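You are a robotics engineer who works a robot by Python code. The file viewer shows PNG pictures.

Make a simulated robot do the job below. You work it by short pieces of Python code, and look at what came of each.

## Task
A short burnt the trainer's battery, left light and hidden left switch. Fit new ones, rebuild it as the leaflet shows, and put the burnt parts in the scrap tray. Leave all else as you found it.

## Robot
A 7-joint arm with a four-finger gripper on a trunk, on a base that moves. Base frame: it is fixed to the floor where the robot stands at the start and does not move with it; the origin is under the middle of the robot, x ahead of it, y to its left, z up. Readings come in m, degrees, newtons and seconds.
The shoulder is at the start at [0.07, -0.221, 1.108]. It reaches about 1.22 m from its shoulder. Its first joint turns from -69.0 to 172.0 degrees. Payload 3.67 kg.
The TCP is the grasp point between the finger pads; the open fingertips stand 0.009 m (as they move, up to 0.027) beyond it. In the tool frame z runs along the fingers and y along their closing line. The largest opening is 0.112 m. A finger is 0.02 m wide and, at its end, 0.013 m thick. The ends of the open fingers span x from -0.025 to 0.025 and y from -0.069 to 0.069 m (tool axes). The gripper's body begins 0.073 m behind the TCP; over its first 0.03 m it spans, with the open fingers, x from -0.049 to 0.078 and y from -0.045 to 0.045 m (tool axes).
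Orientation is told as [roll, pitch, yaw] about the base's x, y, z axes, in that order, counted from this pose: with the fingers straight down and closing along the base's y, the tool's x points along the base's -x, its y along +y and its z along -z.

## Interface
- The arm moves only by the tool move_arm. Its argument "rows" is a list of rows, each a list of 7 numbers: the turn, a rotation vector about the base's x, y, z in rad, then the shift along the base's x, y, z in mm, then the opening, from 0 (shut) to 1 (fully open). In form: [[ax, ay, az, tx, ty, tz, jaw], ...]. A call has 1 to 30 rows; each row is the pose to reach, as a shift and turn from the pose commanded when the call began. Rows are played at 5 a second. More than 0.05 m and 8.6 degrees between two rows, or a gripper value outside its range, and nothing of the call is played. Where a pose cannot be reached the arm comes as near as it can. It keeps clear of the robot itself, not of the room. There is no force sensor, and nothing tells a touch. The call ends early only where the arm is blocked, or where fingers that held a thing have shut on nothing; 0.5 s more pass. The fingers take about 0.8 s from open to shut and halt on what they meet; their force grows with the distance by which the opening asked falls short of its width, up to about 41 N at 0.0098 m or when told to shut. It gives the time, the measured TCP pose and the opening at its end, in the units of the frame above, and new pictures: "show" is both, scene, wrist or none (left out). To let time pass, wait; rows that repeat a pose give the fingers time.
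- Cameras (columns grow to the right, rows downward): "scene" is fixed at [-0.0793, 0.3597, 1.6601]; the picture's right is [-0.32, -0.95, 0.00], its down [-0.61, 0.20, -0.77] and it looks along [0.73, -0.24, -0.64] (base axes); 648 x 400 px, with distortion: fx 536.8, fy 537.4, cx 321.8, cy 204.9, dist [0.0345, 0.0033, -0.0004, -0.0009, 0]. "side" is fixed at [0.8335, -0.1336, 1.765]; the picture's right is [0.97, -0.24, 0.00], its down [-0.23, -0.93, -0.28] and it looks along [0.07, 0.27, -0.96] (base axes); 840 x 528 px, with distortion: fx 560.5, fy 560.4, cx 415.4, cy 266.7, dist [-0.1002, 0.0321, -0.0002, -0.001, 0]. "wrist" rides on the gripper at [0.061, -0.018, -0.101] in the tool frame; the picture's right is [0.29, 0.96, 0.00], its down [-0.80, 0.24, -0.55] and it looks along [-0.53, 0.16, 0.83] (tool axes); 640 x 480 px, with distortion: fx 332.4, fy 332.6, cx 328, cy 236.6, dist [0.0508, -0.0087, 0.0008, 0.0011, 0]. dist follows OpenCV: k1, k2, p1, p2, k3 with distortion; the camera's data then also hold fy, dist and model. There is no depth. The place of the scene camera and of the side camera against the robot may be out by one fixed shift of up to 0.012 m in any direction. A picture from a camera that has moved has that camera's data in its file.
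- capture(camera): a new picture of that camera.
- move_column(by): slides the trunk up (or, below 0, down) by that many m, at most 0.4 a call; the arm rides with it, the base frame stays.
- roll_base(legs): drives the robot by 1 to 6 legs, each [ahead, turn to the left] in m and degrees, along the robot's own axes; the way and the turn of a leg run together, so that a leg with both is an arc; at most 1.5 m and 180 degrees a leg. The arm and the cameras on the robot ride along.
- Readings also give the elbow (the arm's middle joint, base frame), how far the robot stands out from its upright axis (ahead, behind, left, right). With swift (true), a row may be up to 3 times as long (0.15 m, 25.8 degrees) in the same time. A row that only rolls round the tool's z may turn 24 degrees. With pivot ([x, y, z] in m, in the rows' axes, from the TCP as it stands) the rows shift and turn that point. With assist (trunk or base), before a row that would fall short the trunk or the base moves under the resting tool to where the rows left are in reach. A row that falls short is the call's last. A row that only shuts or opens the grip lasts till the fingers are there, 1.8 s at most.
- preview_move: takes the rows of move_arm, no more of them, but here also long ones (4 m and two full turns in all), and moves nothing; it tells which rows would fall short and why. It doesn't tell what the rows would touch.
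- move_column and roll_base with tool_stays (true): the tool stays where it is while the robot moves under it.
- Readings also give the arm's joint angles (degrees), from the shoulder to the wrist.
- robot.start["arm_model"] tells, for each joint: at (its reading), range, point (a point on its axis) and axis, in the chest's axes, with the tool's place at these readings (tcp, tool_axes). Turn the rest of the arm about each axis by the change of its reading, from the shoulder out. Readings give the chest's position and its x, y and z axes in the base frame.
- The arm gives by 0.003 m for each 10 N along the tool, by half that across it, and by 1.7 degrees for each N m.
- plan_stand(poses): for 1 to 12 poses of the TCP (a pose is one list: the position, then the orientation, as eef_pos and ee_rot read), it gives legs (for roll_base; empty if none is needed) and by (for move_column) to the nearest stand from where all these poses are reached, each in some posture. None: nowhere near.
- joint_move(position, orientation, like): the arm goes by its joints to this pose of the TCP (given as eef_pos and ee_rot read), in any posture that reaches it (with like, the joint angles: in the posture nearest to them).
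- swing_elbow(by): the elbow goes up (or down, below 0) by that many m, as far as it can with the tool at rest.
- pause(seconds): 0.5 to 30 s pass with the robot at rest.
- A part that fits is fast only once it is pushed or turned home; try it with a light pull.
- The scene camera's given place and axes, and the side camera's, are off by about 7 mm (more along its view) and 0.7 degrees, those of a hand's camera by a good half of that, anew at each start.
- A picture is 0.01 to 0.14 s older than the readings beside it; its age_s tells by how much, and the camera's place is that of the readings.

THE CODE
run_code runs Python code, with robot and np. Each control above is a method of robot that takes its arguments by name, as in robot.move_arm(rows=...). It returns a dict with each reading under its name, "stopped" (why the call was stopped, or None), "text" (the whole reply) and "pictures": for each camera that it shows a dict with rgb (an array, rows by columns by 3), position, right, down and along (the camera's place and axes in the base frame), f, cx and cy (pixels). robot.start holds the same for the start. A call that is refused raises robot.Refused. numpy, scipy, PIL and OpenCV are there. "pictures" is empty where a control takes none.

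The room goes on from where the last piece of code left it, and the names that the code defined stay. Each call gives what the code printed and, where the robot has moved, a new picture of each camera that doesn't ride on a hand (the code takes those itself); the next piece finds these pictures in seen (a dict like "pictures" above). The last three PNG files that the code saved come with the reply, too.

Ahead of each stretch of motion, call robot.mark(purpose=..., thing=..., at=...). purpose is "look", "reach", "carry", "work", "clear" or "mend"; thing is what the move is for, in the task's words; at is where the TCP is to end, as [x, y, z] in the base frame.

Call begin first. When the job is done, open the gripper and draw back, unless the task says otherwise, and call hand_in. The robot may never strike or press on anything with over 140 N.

Request:
begin()

```text
The code runs in /workdir/runs/start0.
clock: 0.0
eef_pos: [0.6328, -0.058, 0.975]
ee_rot: [-0.1, 0.0, 0.0]
opening: 0.1119
joint angles: [152.0, -0.1, 19.7, 116.0, -14.7, -38.3, 29.2]
elbow: [0.3441, -0.2042, 1.5512]
trunk travel left (down, up): [-0.556, 0.284]
robot x, y, heading: [-0.0001, -0.0007, -0.2]
stands out: [0.703, 0.28, 0.3, 0.3]
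chest position: [0.0012, -0.0003, 1.1069]
chest axes: [[1.0, 0.0, -0.0002], [0.0, 1.0, 0.0002], [0.0002, -0.0002, 1.0]]
at 0 s; pictures: scene, side
```

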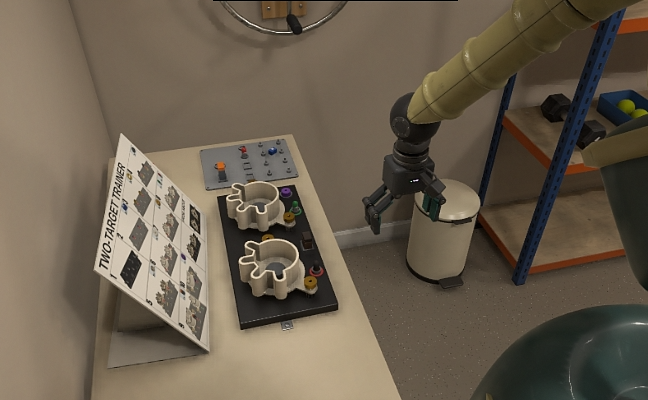

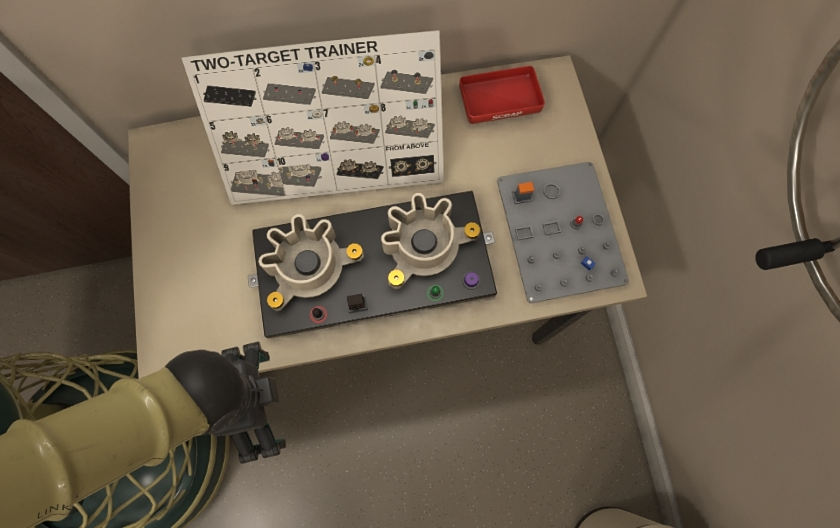

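```python
import cv2, json
from PIL import Image
print({k:(v if k not in('pictures','text') else '') for k,v in robot.start.items()})
P=robot.start['pictures']
for k,v in P.items(): print(k,{a:b for a,b in v.items() if a!='rgb'})
w=robot.capture(camera='wrist'); print(w['text'])
def save(a,name,box=None,s=1):
    if box: a=a[box[1]:box[3],box[0]:box[2]]
    a=cv2.resize(np.ascontiguousarray(a),None,fx=s,fy=s,interpolation=cv2.INTER_CUBIC)
    Image.fromarray(a).save(name)
save(P['side']['rgb'],'a.png',(175,20,455,215),5)
save(P['side']['rgb'],'b.png',(235,150,645,350),4)
save(w['pictures']['wrist']['rgb'],'c.png')
```

```text
{'stopped': None, 'text': '', 'clock': 0.0, 'eef_pos': [0.6328, -0.058, 0.975], 'ee_rot': [-0.1, 0.0, 0.0], 'opening': 0.1119, 'joint angles': [152.0, -0.1, 19.7, 116.0, -14.7, -38.3, 29.2], 'elbow': [0.3441, -0.2042, 1.5512], 'trunk travel left (down, up)': [-0.556, 0.284], 'robot x, y, heading': [-0.0001, -0.0007, -0.2], 'stands out': [0.703, 0.28, 0.3, 0.3], 'chest position': [0.0012, -0.0003, 1.1069], 'chest axes': [[1.0, 0.0, -0.0002], [0.0, 1.0, 0.0002], [0.0002, -0.0002, 1.0]], 'pictures': '', 'arm_model': {'at': [152.01, -0.08, 19.73, 116.0, -14.69, -38.32, 29.2], 'range': [[-66.0, 170.0], [-23.0, 147.0], [-147.0, 147.0], [2.0, 144.0], [-164.0, 164.0], [-115.0, 115.0], [-172.0, 172.0]], 'point': [[0.0698, -0.1359, 0.0001], [0.0698, -0.2212, 0.0001], [0.143, -0.221, 0.1379], [0.3442, -0.2081, 0.4432], [0.4561, -0.1561, 0.3446], [0.6327, -0.0574, 0.0885], [0.6328, -0.0574, 0.0335]], 'axis': [[0.0, -1.0, 0.0002], [0.8831, -0.0001, -0.4692], [0.4692, 0.0016, 0.8831], [-0.2987, 0.9413, 0.157], [0.5413, 0.3026, -0.7845], [0.4882, -0.8727, 0.0002], [0.0002, -0.0001, -1.0]], 'slides': [False, False, False, False, False, False, False], 'tcp': [0.6328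, -0.0574, -0.133], 'tool_axes': [[-1.0, -0.0004, -0.0002], [-0.0004, 1.0, -0.0001], [0.0002, -0.0001, -1.0]]}}
scene {'position': array([-0.0793,  0.3597,  1.6601]), 'right': array([-0.3167, -0.9485,  0.    ]), 'down': array([-0.6092,  0.2034, -0.7665]), 'along': array([ 0.7271, -0.2427, -0.6422]), 'f': 536.8, 'cx': 321.8, 'cy': 204.9, 'fy': 537.4, 'dist': array([ 0.0345,  0.0033, -0.0004, -0.0009,  0.    ]), 'model': 'radial', 'age_s': 0.043}
wrist {'position': array([ 0.5715, -0.0772,  1.0766]), 'right': array([-2.889e-01,  9.574e-01, -5.000e-04]), 'down': array([0.7965, 0.2406, 0.5548]), 'along': array([ 0.5313,  0.16  , -0.832 ]), 'f': 332.4, 'cx': 328.0, 'cy': 236.6, 'fy': 332.6, 'dist': array([ 0.0508, -0.0087,  0.0008,  0.0011,  0.    ]), 'model': 'radial', 'age_s': 0.035}
side {'position': array([ 0.8335, -0.1336,  1.765 ]), 'right': array([ 0.9706, -0.2408,  0.    ]), 'down': array([-0.2312, -0.9315, -0.2807]), 'along': array([ 0.0676,  0.2724, -0.9598]), 'f': 560.5, 'cx': 415.4, 'cy': 266.7, 'fy': 560.4, 'dist': array([-0.1002,  0.0321, -0.0002, -0.001 ,  0.    ]), 'model': 'radial', 'age_s': 0.041}
taken
at 0 s; pictures: a.png, b.png, c.png
```

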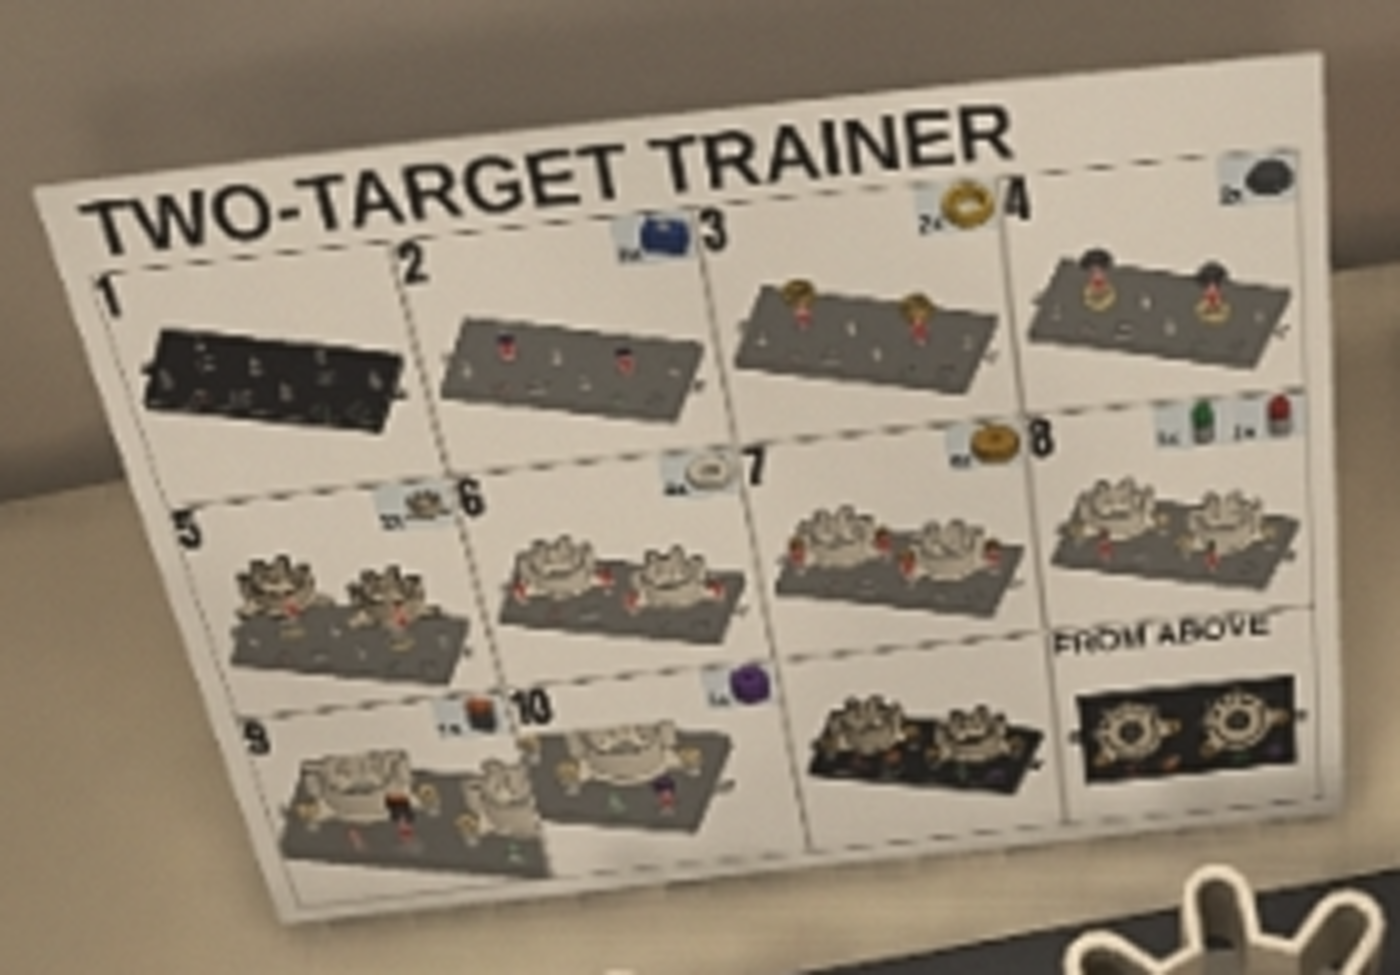

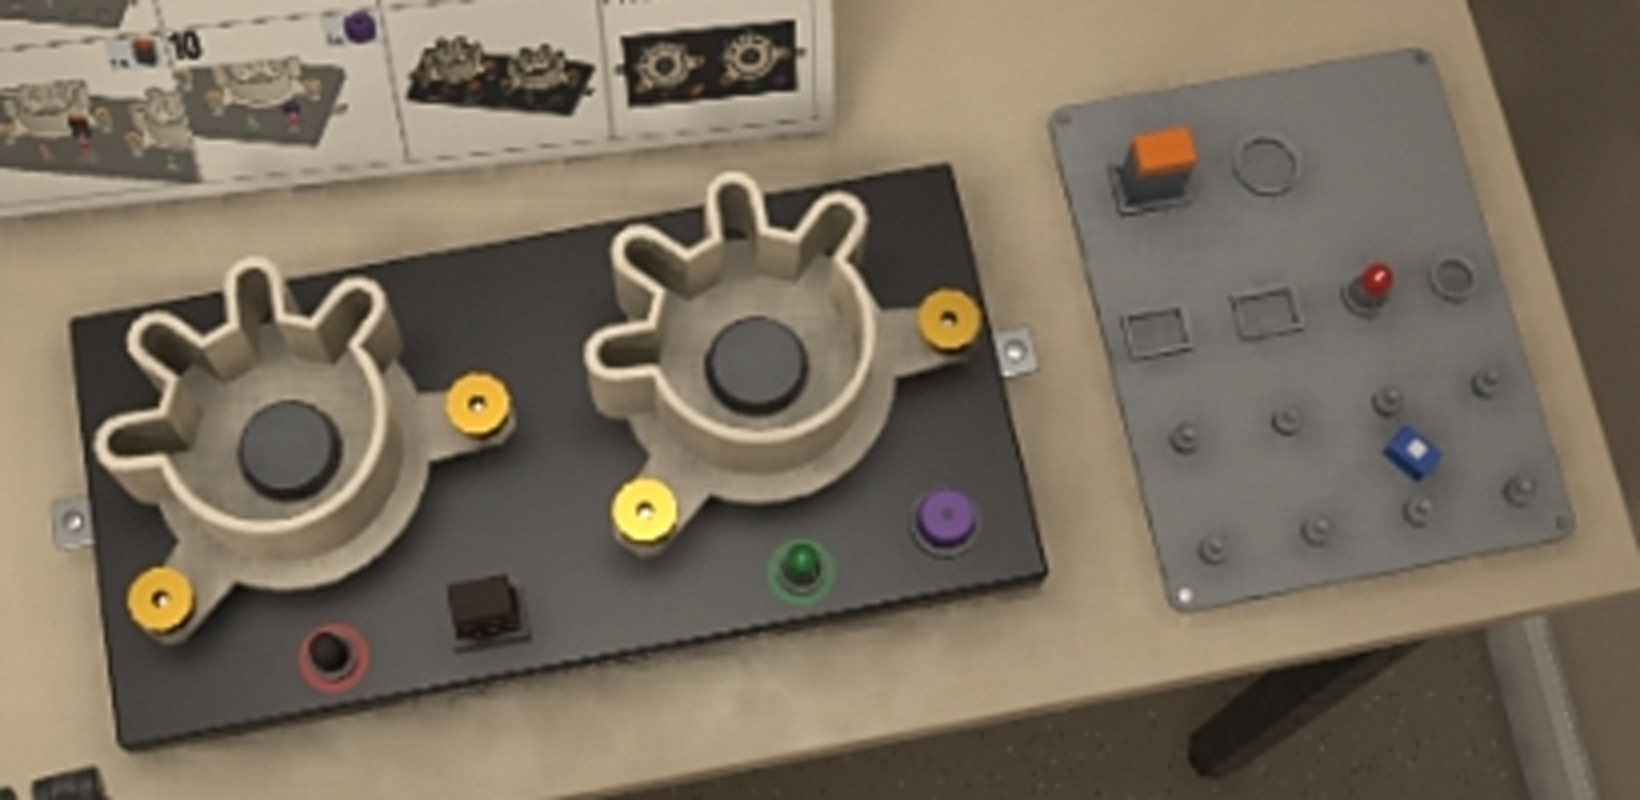

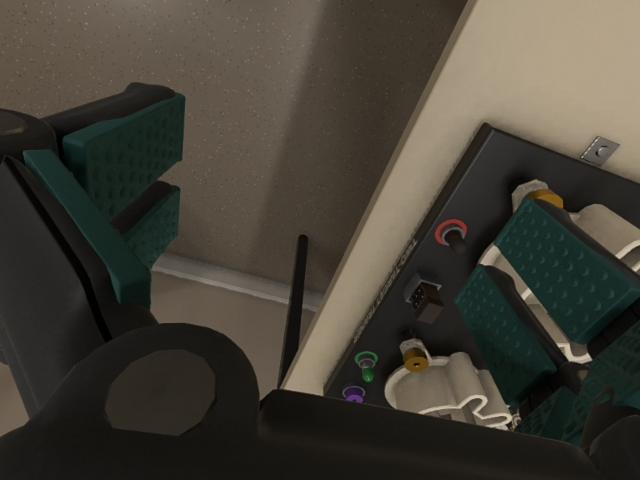

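```python
def avg(cam,n=8):
    L=[robot.capture(camera=cam)['pictures'][cam] for i in range(n)]
    d=dict(L[0]); d['rgb']=np.mean([l['rgb'].astype(float) for l in L],0).round().astype(np.uint8); return d
S0=avg('side'); C0=avg('scene'); W0=avg('wrist',4)
save(C0['rgb'],'a.png',(85,125,225,365),6)
save(C0['rgb'],'b.png',(190,130,350,340),7)
save(W0['rgb'],'c.png',(320,110,640,440),4)
```

```text
at 0 s; pictures: a.png, b.png, c.png
```

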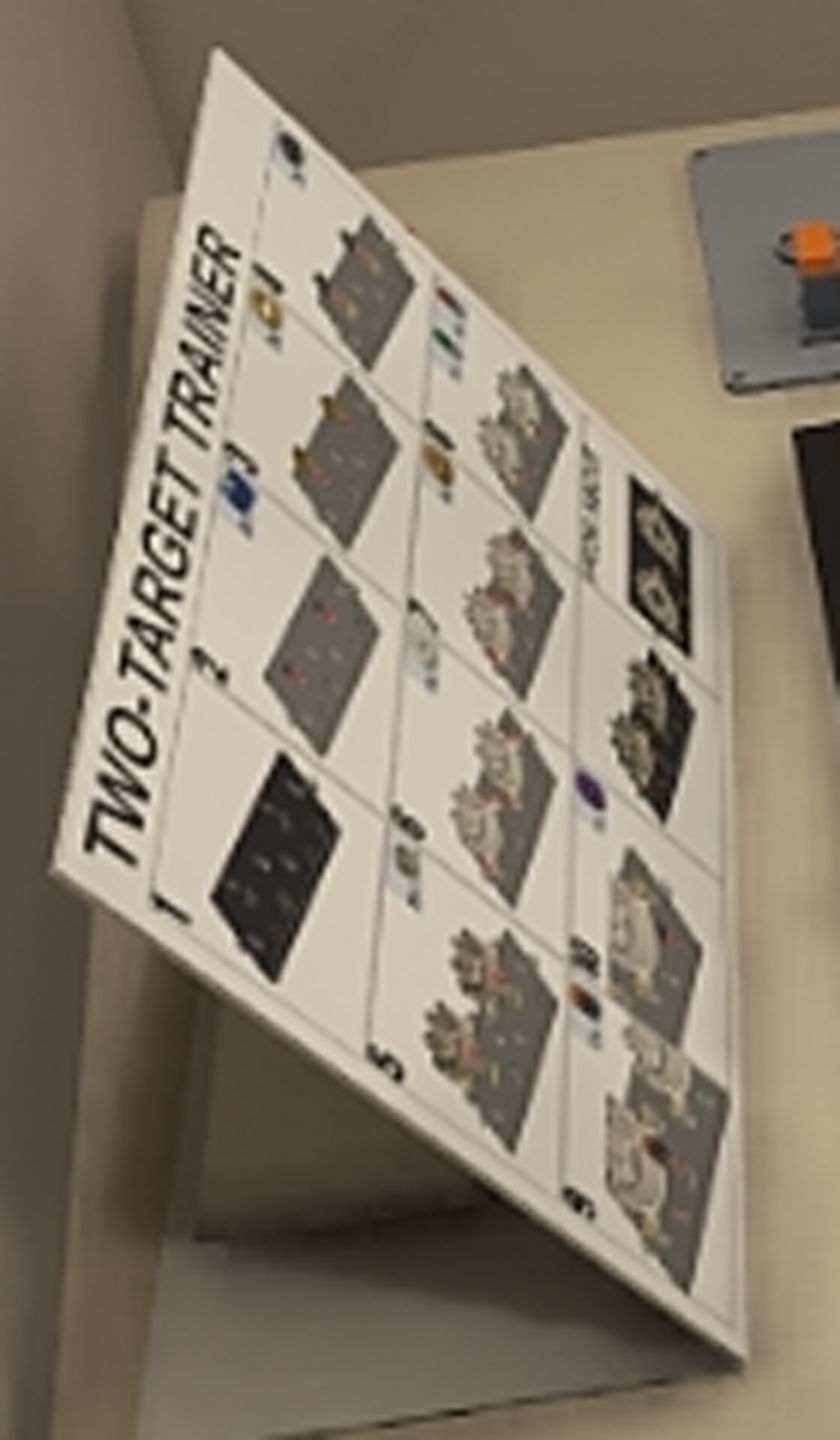

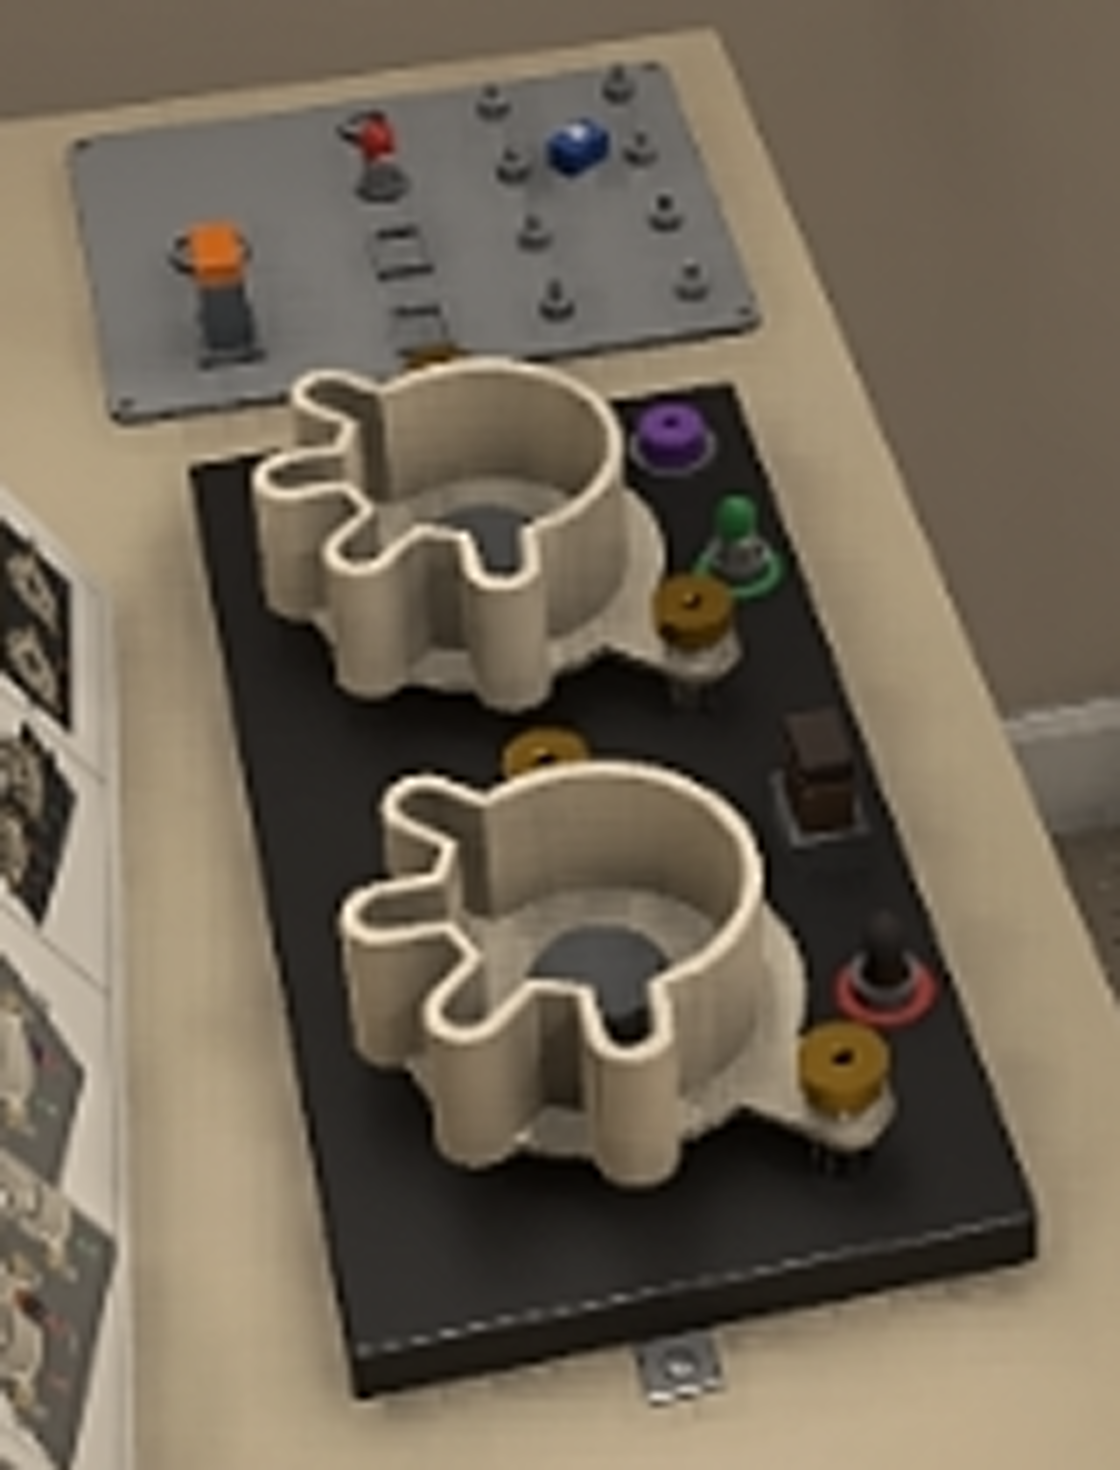

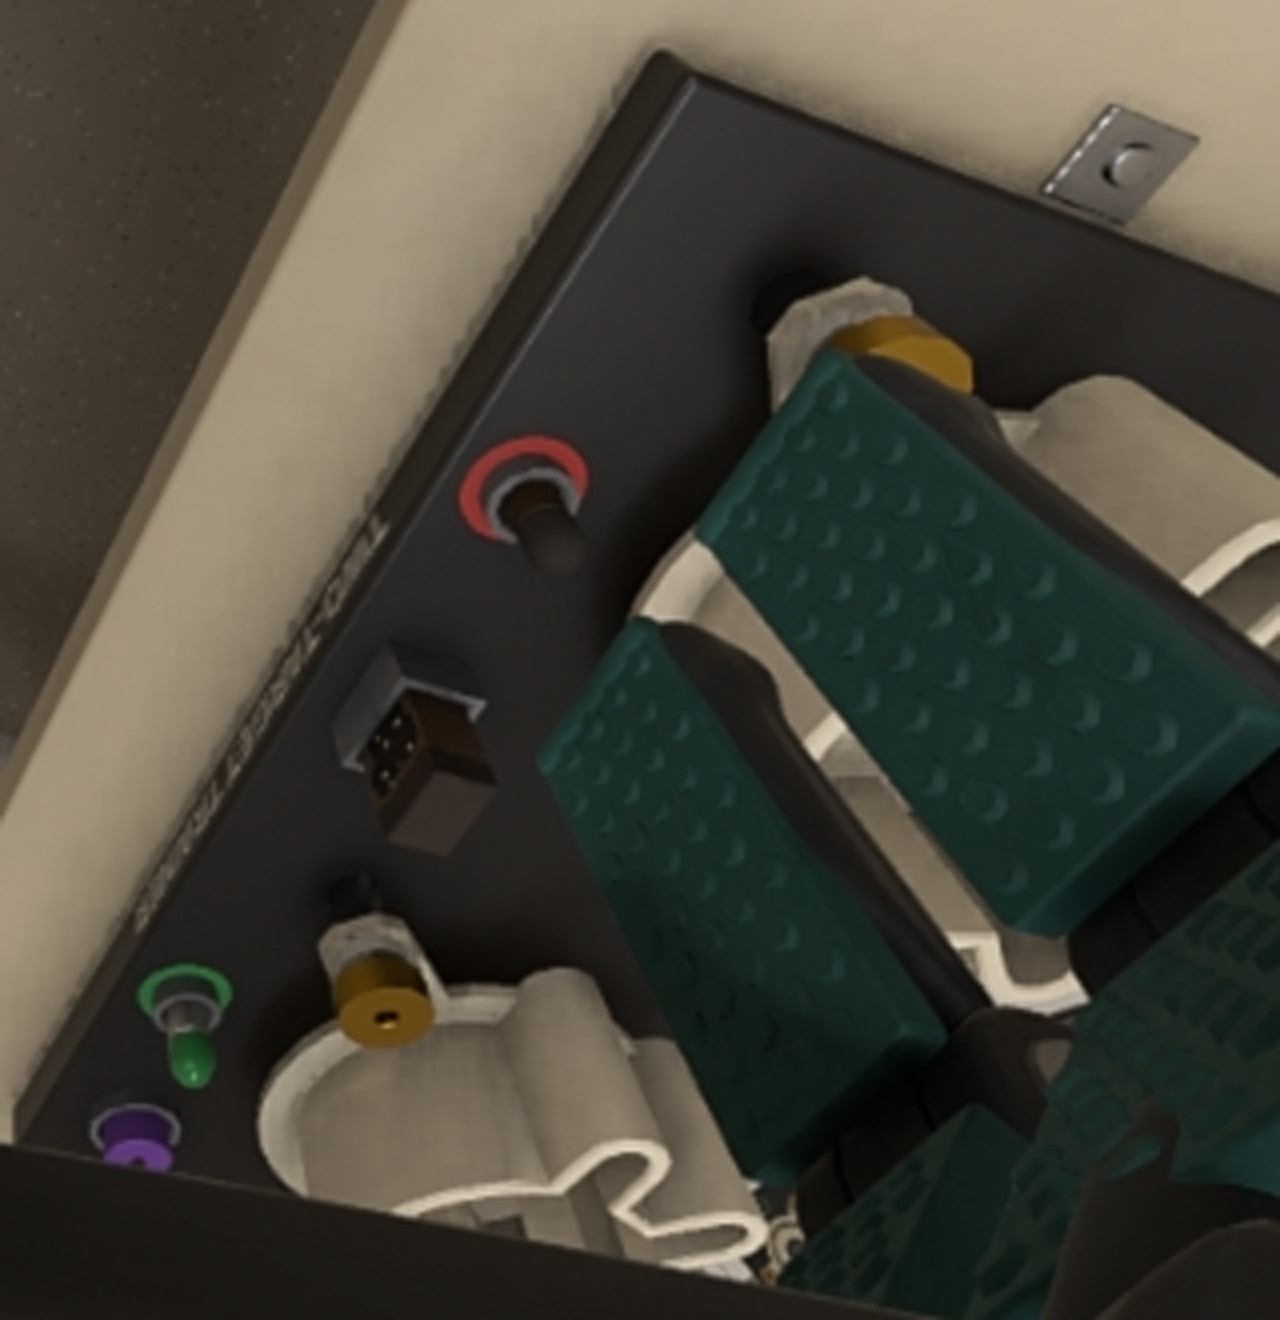

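```python
from scipy.spatial.transform import Rotation as Rot
from scipy.optimize import least_squares
np.set_printoptions(precision=4,suppress=True,linewidth=160)
def Kof(c): return np.array([[c['f'],0,c['cx']],[0,c['fy'],c['cy']],[0,0,1.]])
def Rof(c):
    M=np.array([c['right'],c['down'],c['along']]).T
    u,s,vt=np.linalg.svd(M); return u@vt
def ray(c,uv):
    n=cv2.undistortPoints(np.array(uv,float).reshape(1,1,2),Kof(c),np.array(c['dist'],float)).ravel()
    d=Rof(c)@np.array([n[0],n[1],1]); return np.array(c['position'],float),d/np.linalg.norm(d)
def proj(c,X):
    X=np.atleast_2d(X); Y=(X-c['position'])@Rof(c)
    return cv2.projectPoints(Y.reshape(-1,1,3),np.zeros(3),np.zeros(3),Kof(c),np.array(c['dist'],float))[0].reshape(-1,2)
def onz(c,uv,z):
    o,d=ray(c,uv); return o+d*(z-o[2])/d[2]
def tri(obs):
    A=np.zeros((3,3));b=np.zeros(3)
    for c,uv in obs:
        o,d=ray(c,uv); M=np.eye(3)-np.outer(d,d); A+=M;b+=M@o
    X=np.linalg.solve(A,b); return X,[ (proj(c,X)[0]-uv).round(1) for c,uv in obs]
def px(p,off,s): return np.array(off)+(np.array(p)+.5)/s-.5
sd=lambda *p:px(p,(235,150),4); sc=lambda *p:px(p,(190,130),7); wr=lambda *p:px(p,(320,110),4)
F0={'nutL1':(sd(161,599),sc(843,1056),None),'nutL2':(sd(478,404),sc(545,757),None),'nutR1':(sd(645,511),sc(692,600),wr(386,1018)),
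'buz':(sd(947,514),sc(672,422),wr(137,1163)),'bFL':(sd(122,742),sc(1035,1213),wr(694,80)),'bBL':(sd(70,320),sc(357,1352),None),
'bBR':(sd(950,165),sc(190,466),None),'bFR':(sd(1046,572),sc(732,384),None),'brL':(sd(72,521),sc(680,1365),wr(1132,163)),
'pBL':(sd(1062,118),sc(123,407),None),'pBR':(sd(1421,58),sc(82,146),None),'pFR':(sd(1562,524),sc(652,67),None),'pFL':(sd(1185,596),sc(745,314),None),
'nbat':(sd(1164,150),sc(215,240),None),'nsw':(sd(1417,449),sc(578,132),None),'obat':(sd(481,598),sc(817,738),wr(440,810)),
'nled':(sd(1378,277),sc(376,128),None),'oled':(sd(327,650),sc(884,925),wr(556,545)),'gled':(sd(802,558),sc(736,508),wr(193,1068))}
for k,v in F0.items():
    X,r=tri([(c,u) for c,u in zip((S0,C0,W0),v) if u is not None]); print(k,X,r)
```

```text
nutL1 [0.6492 0.1397 0.8158] [array([ 0.4, -1.5]), array([1.3, 0.3])]
nutL2 [0.8027 0.1932 0.8166] [array([ 0.3, -1.4]), array([1.1, 0.3])]
nutR1 [0.8653 0.1248 0.8241] [array([ 1.5, -1.4]), array([ 1.4, -3. ]), array([ 3.5, -7.2])]
buz [0.9959 0.0963 0.7987] [array([ 1.2, -0.5]), array([ 1.4, -3.5]), array([ 4.5, -7. ])]
bFL [0.6121 0.0915 0.7686] [array([ 1. , -1.3]), array([ 1.1, -0.1]), array([ 1.3, -1.6])]
bBL [0.6217 0.2967 0.7728] [array([ 0.3, -1.6]), array([1.5, 0.4])]
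bBR [1.0476 0.2724 0.7703] [array([ 0.2, -1. ]), array([0.7, 0.3])]
bFR [1.0356 0.066  0.7682] [array([ 0.1, -0.2]), array([0.2, 0. ])]
brL [0.6029 0.206  0.7552] [array([ 0.3, -2.3]), array([ 1.2, -0.5]), array([-1.2, -2.4])]
pBL [1.1116 0.2895 0.7551] [array([ 0.2, -0.8]), array([0.6, 0.3])]
pBR [1.2976 0.2777 0.7551] [array([ 0.1, -0.3]), array([0.2, 0.1])]
pFR [1.284  0.0312 0.7531] [array([ 0., -0.]), array([0., 0.])]
pFL [1.099  0.0426 0.7515] [array([ 0.1, -0.3]), array([0.2, 0.1])]
nbat [1.1403 0.2421 0.8042] [array([ 0.2, -1. ]), array([0.7, 0.3])]
nsw [1.2217 0.0799 0.7691] [array([ 0., -0.]), array([0., 0.])]
obat [0.7879 0.1049 0.82  ] [array([ 1.8, -1.4]), array([ 1.2, -2.3]), array([ 3.3, -6.3])]
nled [1.2258 0.1626 0.7854] [array([ 0.2, -0.7]), array([0.4, 0.2])]
oled [0.7158 0.1049 0.7994] [array([ 1.5, -2.2]), array([ 1.4, -1.1]), array([ 1.7, -4.3])]
gled [0.9278 0.0909 0.8073] [array([ 1.6, -0.9]), array([ 1.6, -3. ]), array([ 4.5, -6.6])]
at 0 s; pictures: none, as the robot has not moved
```

```python
for n,u in dict(BL=(129,129),BR=(570,56),FR=(647,297),Ledge=(138,372),Fedge=(300,366)).items(): print(n,onz(S0,u,.75))
print('tray',[onz(S0,u,.775) for u in[(460,76),(537,65),(546,110),(467,124)]])
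print('bin',onz(C0,(437,283),0),onz(C0,(407,262),0),'shelf',onz(C0,(518,283),0),onz(C0,(645,250),0),'wall',onz(C0,(340,250),0),onz(C0,(400,240),0))
print('leaflet',[tri([(S0,a),(C0,b)])[0] for a,b in [(px((35,187),(175,20),5),px((52,872),(85,125),6)),(px((1321,53),(175,20),5),px((216,47),(85,125),6)),(px((283,922),(175,20),5),px((745,1362),(85,125),6)),(px((1340,812),(175,20),5),px((725,540),(85,125),6))]])
print('toe',tri([(S0,sd(101,447)),(C0,sc(630,1058))]),tri([(S0,sd(253,260)),(C0,sc(346,920))]))
poses=[[.65,.14,.83,0,0,0],[.8,.19,.83,0,0,90],[1.22,.08,.78,0,0,45],[1.225,.162,.8,0,0,90],[1.14,.24,.82,0,0,90],[1.16,.46,.82,0,0,45],[1.16,.46,.92,0,0,45]]
print(robot.plan_stand(poses=poses)['text'])
save(S0['rgb'],'a.png',None,2); save(C0['rgb'],'b.png',None,2.5)
```

```text
BL [0.3944 0.5914 0.75  ]
BR [1.3461 0.5364 0.75  ]
FR [ 1.3158 -0.009   0.75  ]
Ledge [0.3632 0.0816 0.75  ]
Fedge [0.6578 0.0233 0.75  ]
tray [array([1.0922, 0.5246, 0.775 ]), array([1.2572, 0.5138, 0.775 ]), array([1.2412, 0.4057, 0.775 ]), array([1.0755, 0.4117, 0.775 ])]
bin [ 1.1784 -0.5579  0.    ] [ 1.3251 -0.4928  0.    ] shelf [ 1.0749 -0.8714  0.    ] [ 1.0681 -1.4995  0.    ] wall [ 1.4837 -0.2461  0.    ] [ 1.4583 -0.5218  0.    ]
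leaflet [array([0.6061, 0.5158, 1.0177]), array([1.0195, 0.4572, 1.0189]), array([0.586 , 0.3684, 0.7553]), array([0.9995, 0.311 , 0.7562])]
toe (array([0.6415, 0.205 , 0.8454]), [array([ 0.5, -2.2]), array([1.8, 0.5])]) (array([0.7211, 0.2725, 0.8466]), [array([ 0.3, -1.5]), array([1.2, 0.4])])
legs: [[0.0, -12.5], [0.6915, 0.0], [0.0, 42.5]]
by: 0.0
at 0 s; pictures: scene, side, a.png, b.png
```

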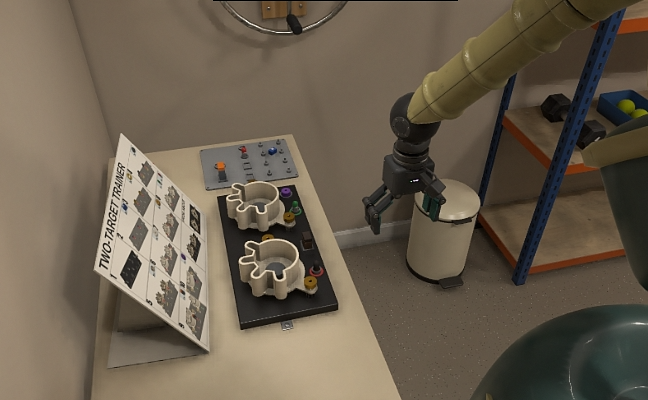

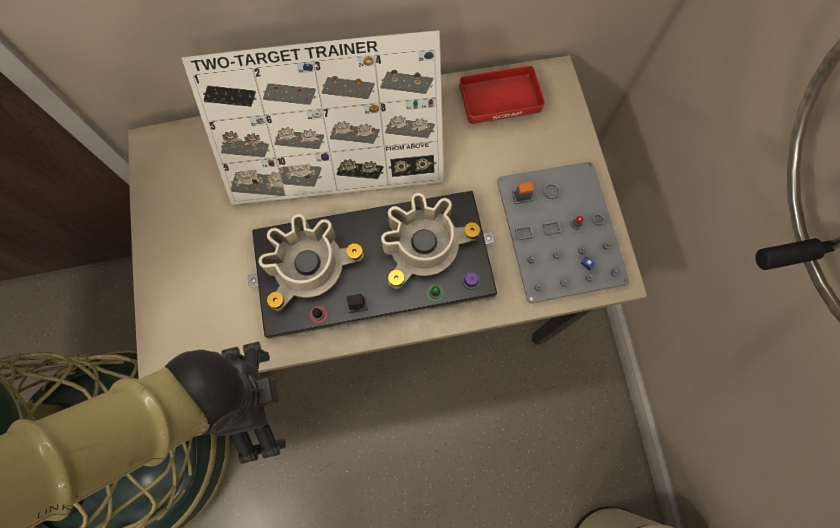

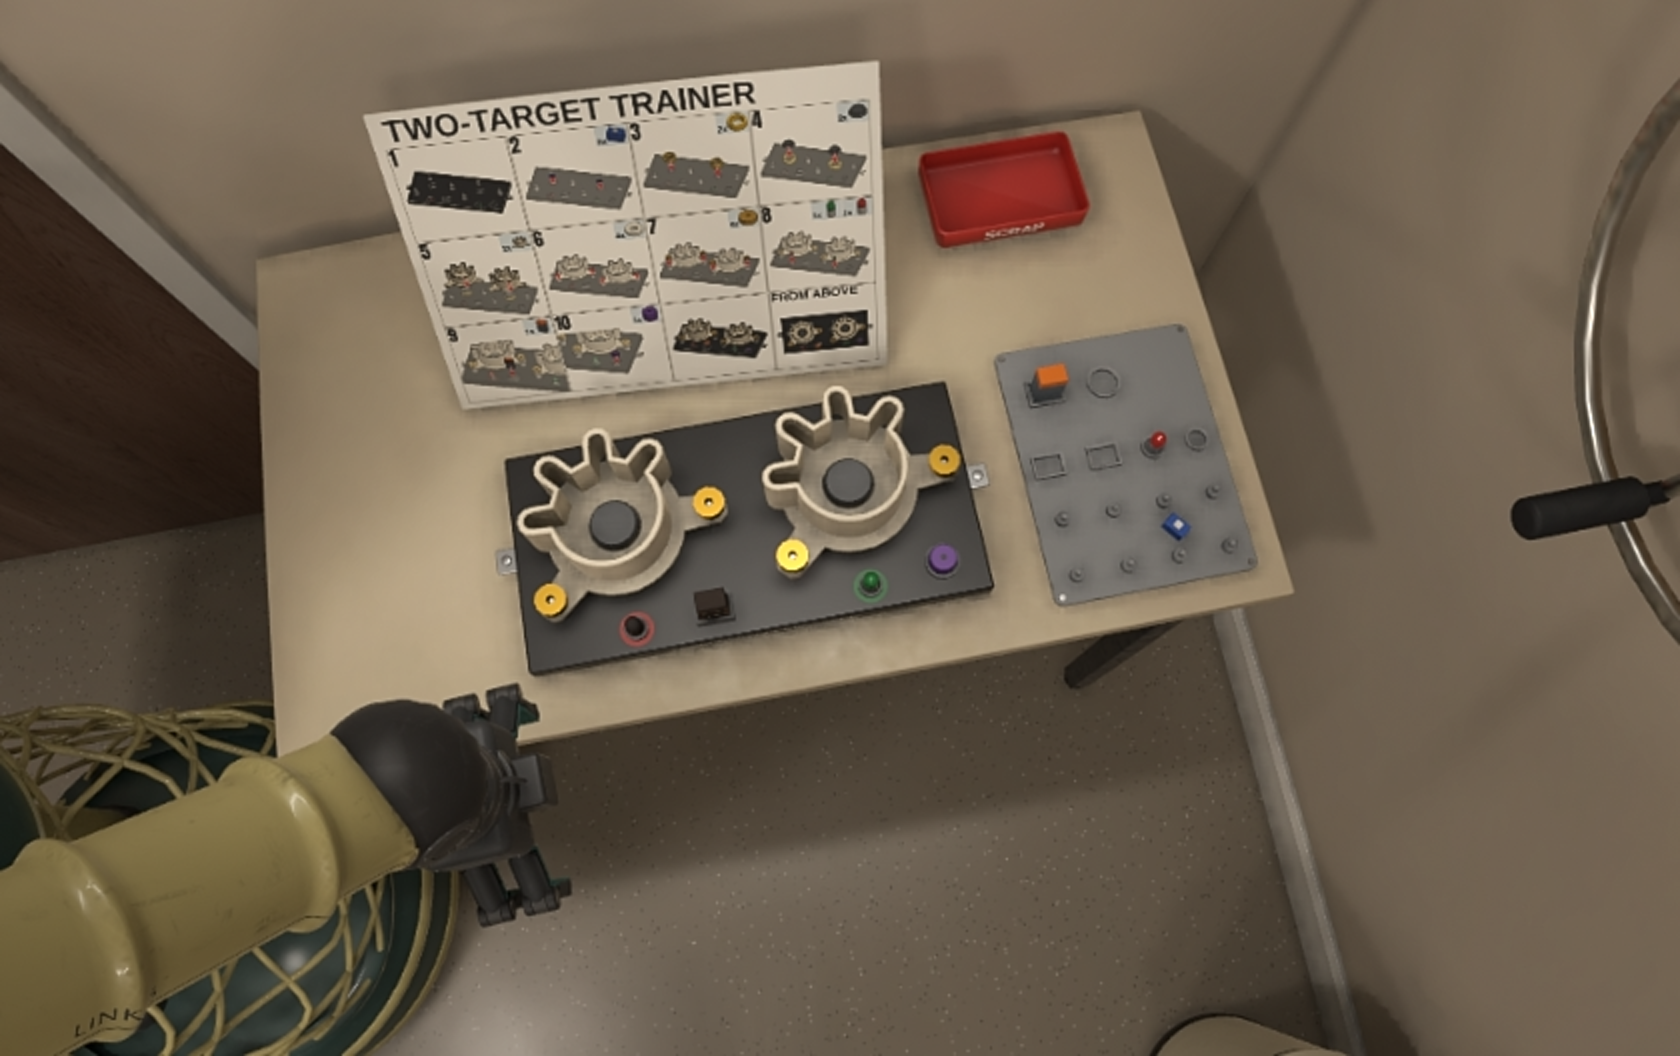

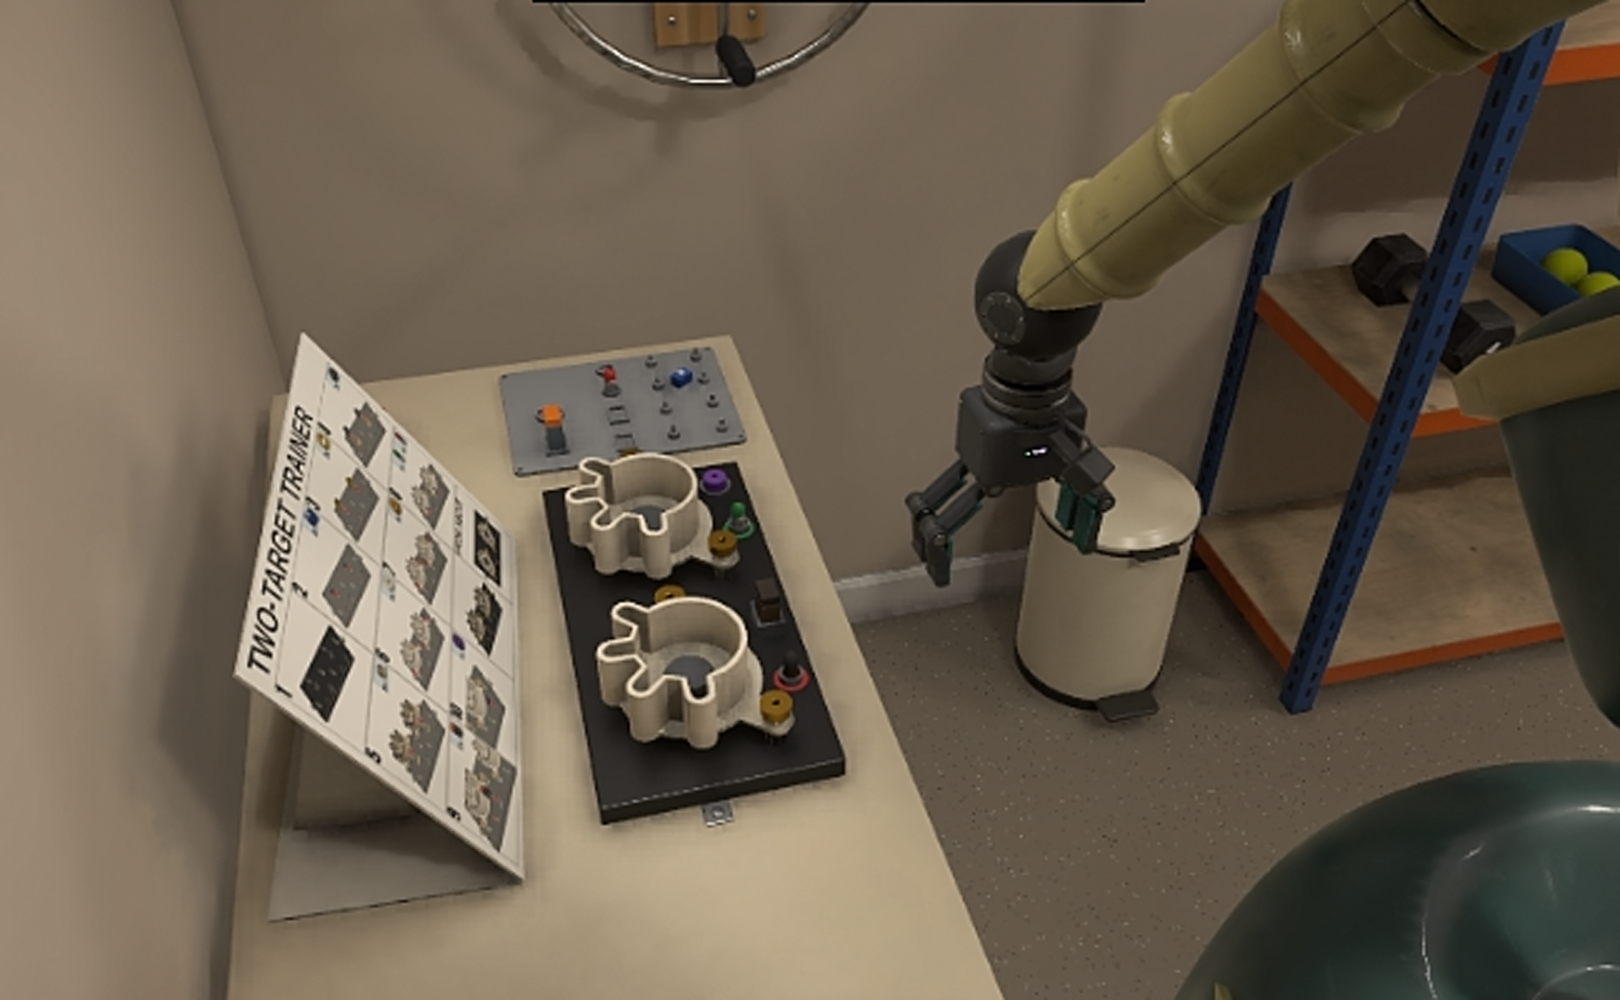

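```python
print('handle',tri([(S0,np.array([763,258.])),(C0,np.array([297,29.5]))]))
print('leg foot',onz(S0,(537,341),0))
AM=robot.start['arm_model']
def fk(q):
    R=np.eye(3);t=np.zeros(3);pts=[]
    for i in range(7):
        p=np.array(AM['point'][i]);a=np.array(AM['axis'][i]);a=a/np.linalg.norm(a)
        pts.append(R@p+t)
        Ri=Rot.from_rotvec(a*np.radians(q[i]-AM['at'][i])).as_matrix()
        t=R@(p-Ri@p)+t;R=R@Ri
    return R@np.array(AM['tcp'])+t,R@np.array(AM['tool_axes']).T,np.array(pts)
def simlegs(legs):
    x=y=0;h=np.radians(-.2);out=[]
    for a,t in legs:
        for i in range(40):
            h+=np.radians(t)/80;x+=a/40*np.cos(h);y+=a/40*np.sin(h);h+=np.radians(t)/80
            out.append([x,y,h,x+.633*np.cos(h)+.058*np.sin(h),y+.633*np.sin(h)-.058*np.cos(h)])
    return np.array(out)
for legs in [[[0,-48],[.42,0],[.30,123]],[[0,-45],[.45,0],[.26,120]],[[0,-46],[.5,0],[.22,121]]]:
    o=simlegs(legs);e=o[-1]
    sh=e[:2]+Rot.from_euler('z',e[2]).as_matrix()[:2,:2]@[.07,-.221]
    print(legs,'end',e,'shoulder',sh,'corner',np.linalg.norm(o[:,:2]-[.36,.04],axis=1).min(),'shelf',np.linalg.norm(o[:,3:]-[1.075,-.87],axis=1).min(),'handle',np.linalg.norm(o[:,3:]-[1.28,-.06],axis=1).min(),'tray',np.linalg.norm(sh-[1.14,.45]))
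im=C0['rgb'].copy()
for z in(.97,1.25):
  for p in proj(C0,np.c_[o[:,3:],np.full(len(o),z)]): cv2.circle(im,tuple(int(v) for v in p),1,(255,0,0),-1)
save(im,'a.png',None,2)
```

```text
handle (array([ 1.341 , -0.0391,  1.0672]), [array([-0.4,  1.7]), array([-0.8, -0.4])])
leg foot [1.2739 0.0353 0.    ]
[[0, -48], [0.42, 0], [0.3, 123]] end [ 0.519  -0.2566  1.3055  0.7409  0.3391] shoulder [ 0.7506 -0.247 ] corner 0.2950326885159592 shelf 0.28563937067275297 handle 0.24739680379739323 tray 0.7983684033077504
[[0, -45], [0.45, 0], [0.26, 120]] end [ 0.525  -0.2644  1.3055  0.7469  0.3313] shoulder [ 0.7566 -0.2548] corner 0.2836309772284319 shelf 0.26652015773679105 handle 0.23289578559750898 tray 0.8022973408799505
[[0, -46], [0.5, 0], [0.22, 121]] end [ 0.5218 -0.3161  1.3055  0.7437  0.2796] shoulder [ 0.7534 -0.3065] corner 0.2875578027784409 shelf 0.22154630395006936 handle 0.23524061606567542 tray 0.8495249703505505
at 0 s; pictures: a.png
```

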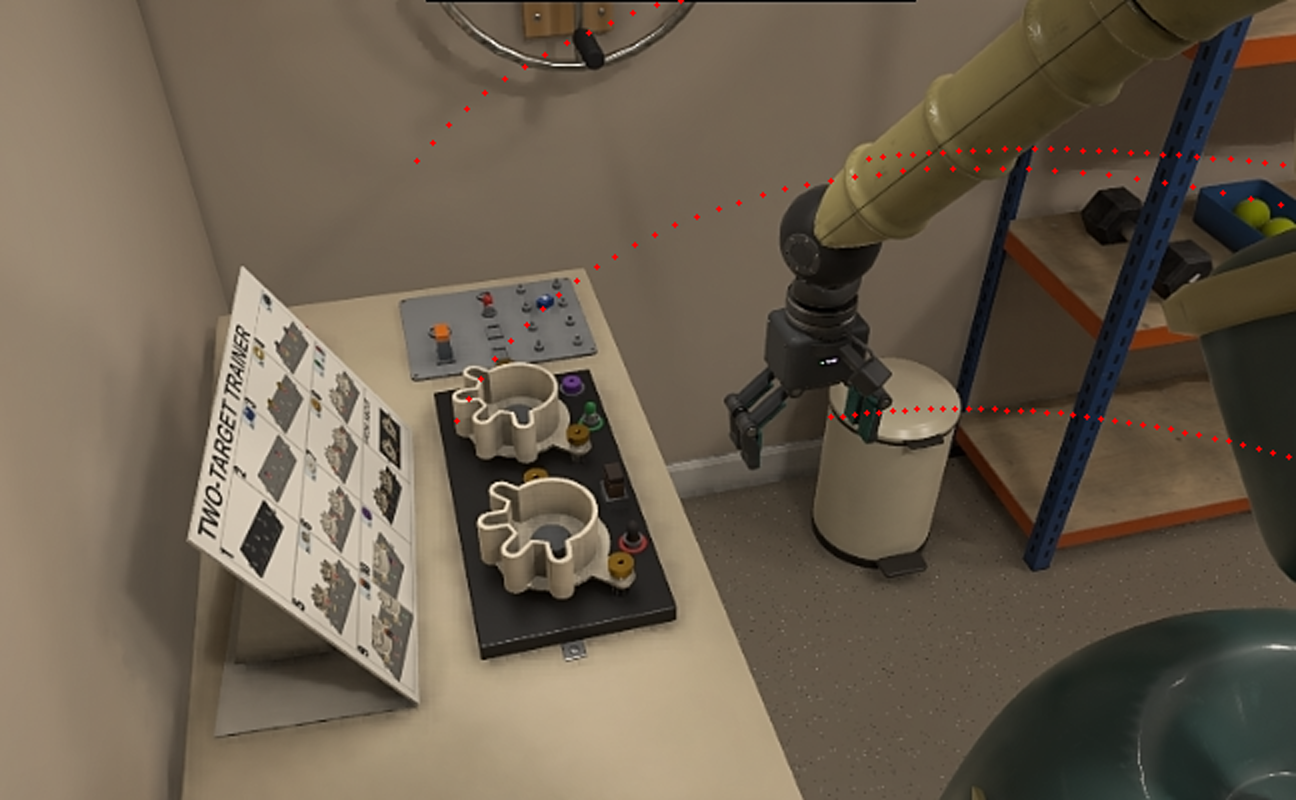

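```python
legs=[[0,-50],[.30,0],[.41,46],[0,84]]
o=simlegs(legs);e=o[-1]
sh=e[:2]+Rot.from_euler('z',e[2]).as_matrix()[:2,:2]@[.07,-.221]
print('end',e,'shoulder',sh,'leg',np.linalg.norm(o[:,:2]-[.41,.085],axis=1).min(),'shelf',np.linalg.norm(o[:,3:]-[1.075,-.87],axis=1).min(),'handle',np.linalg.norm(o[:,3:]-[1.33,-.04],axis=1).min(),'tray',np.linalg.norm(sh-[1.14,.45]))
im=W0['rgb'].copy()
for p in proj(W0,np.c_[o[:,3:],np.full(len(o),0)]): cv2.circle(im,tuple(int(v) for v in p),1,(255,0,0),-1)
print([onz(W0,u,0) for u in [(0,0),(100,0),(200,0),(0,100)]])
save(im,'a.png',None,1.5)
```

```text
end [ 0.547  -0.4129  1.3928  0.7162  0.1998] shoulder [ 0.7769 -0.3831] leg 0.3694117727678434 shelf 0.2329310758437978 handle 0.23185802467409758 tray 0.908837282827747
[array([ 0.8055, -0.8835,  0.    ]), array([ 0.7273, -0.6452,  0.    ]), array([ 0.6489, -0.4018,  0.    ]), array([ 1.0741, -0.9414,  0.    ])]
at 0 s; pictures: a.png
```

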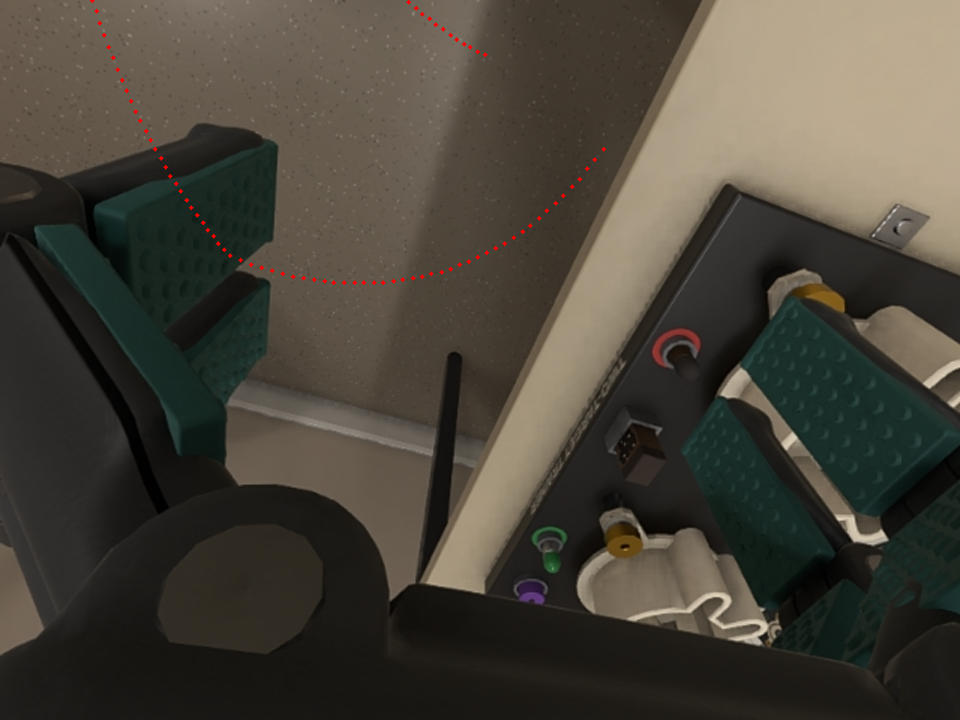

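```python
robot.mark(purpose='reach',thing='trainer (drive to the front of its table)',at=[.72,.22,.975])
r=robot.roll_base(legs=[[0,-48]]);print(r['text'])
w=robot.capture(camera='wrist')['pictures']['wrist'];save(w['rgb'],'a.png')
```

```text
clock: 2.7
eef_pos: [0.3693, -0.5174, 0.9743]
ee_rot: [0.0, 0.0, -49.3]
opening: 0.1119
joint angles: [152.0, -0.1, 19.7, 116.0, -14.6, -38.3, 29.2]
elbow: [0.0658, -0.3981, 1.5519]
trunk travel left (down, up): [-0.556, 0.284]
robot x, y, heading: [-0.0032, -0.0012, -49.2]
stands out: [0.703, 0.28, 0.3, 0.3]
chest position: [0.0013, -0.0003, 1.1069]
chest axes: [[0.6522, -0.758, -0.0003], [0.758, 0.6522, -0.0001], [0.0003, -0.0001, 1.0]]
at 3 s; pictures: scene, side, a.png
```

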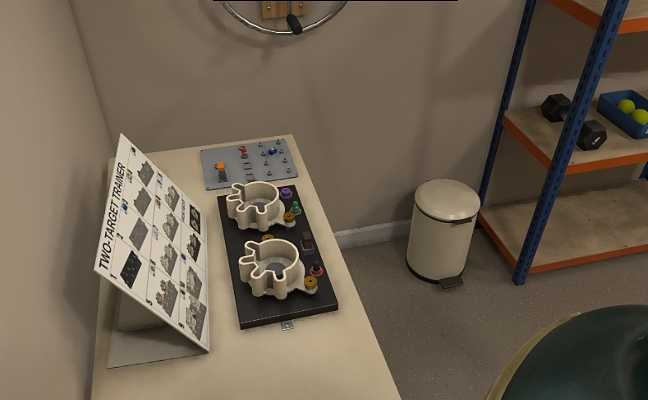

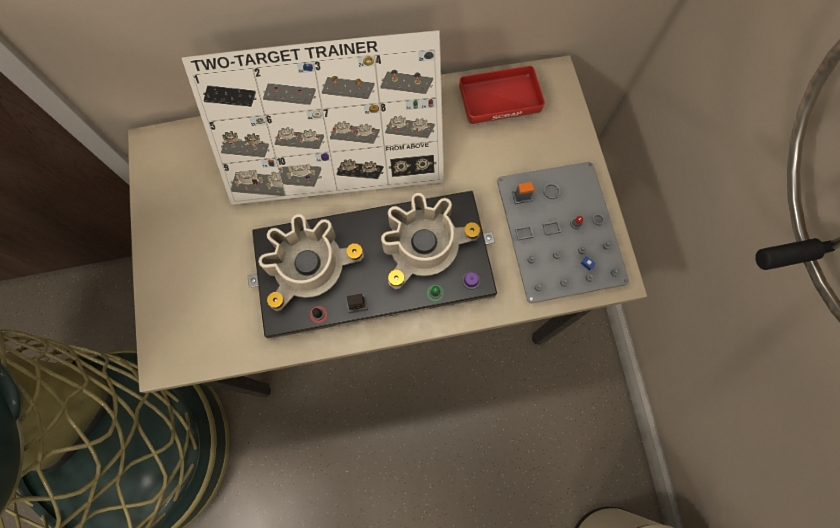

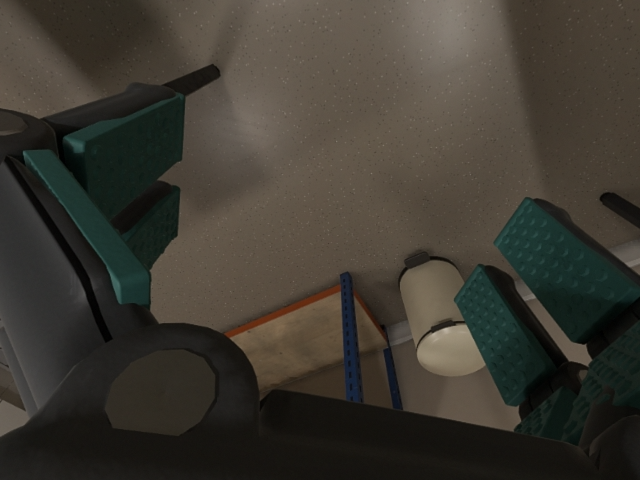

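```python
S0=avg('side');C0=avg('scene')
print(onz(w,(217,71),0),onz(w,(345,274),0),onz(w,(604,199),0),onz(S0,(268,390),0))
save(np.clip(w['rgb']*1.8,0,255).astype(np.uint8),'a.png',None,2)
```

```text
[ 0.2639 -0.8326  0.    ] [ 1.1189 -0.9105  0.    ] [1.3049 0.0337 0.    ] [0.416  0.0894 0.    ]
at 3 s; pictures: a.png
```

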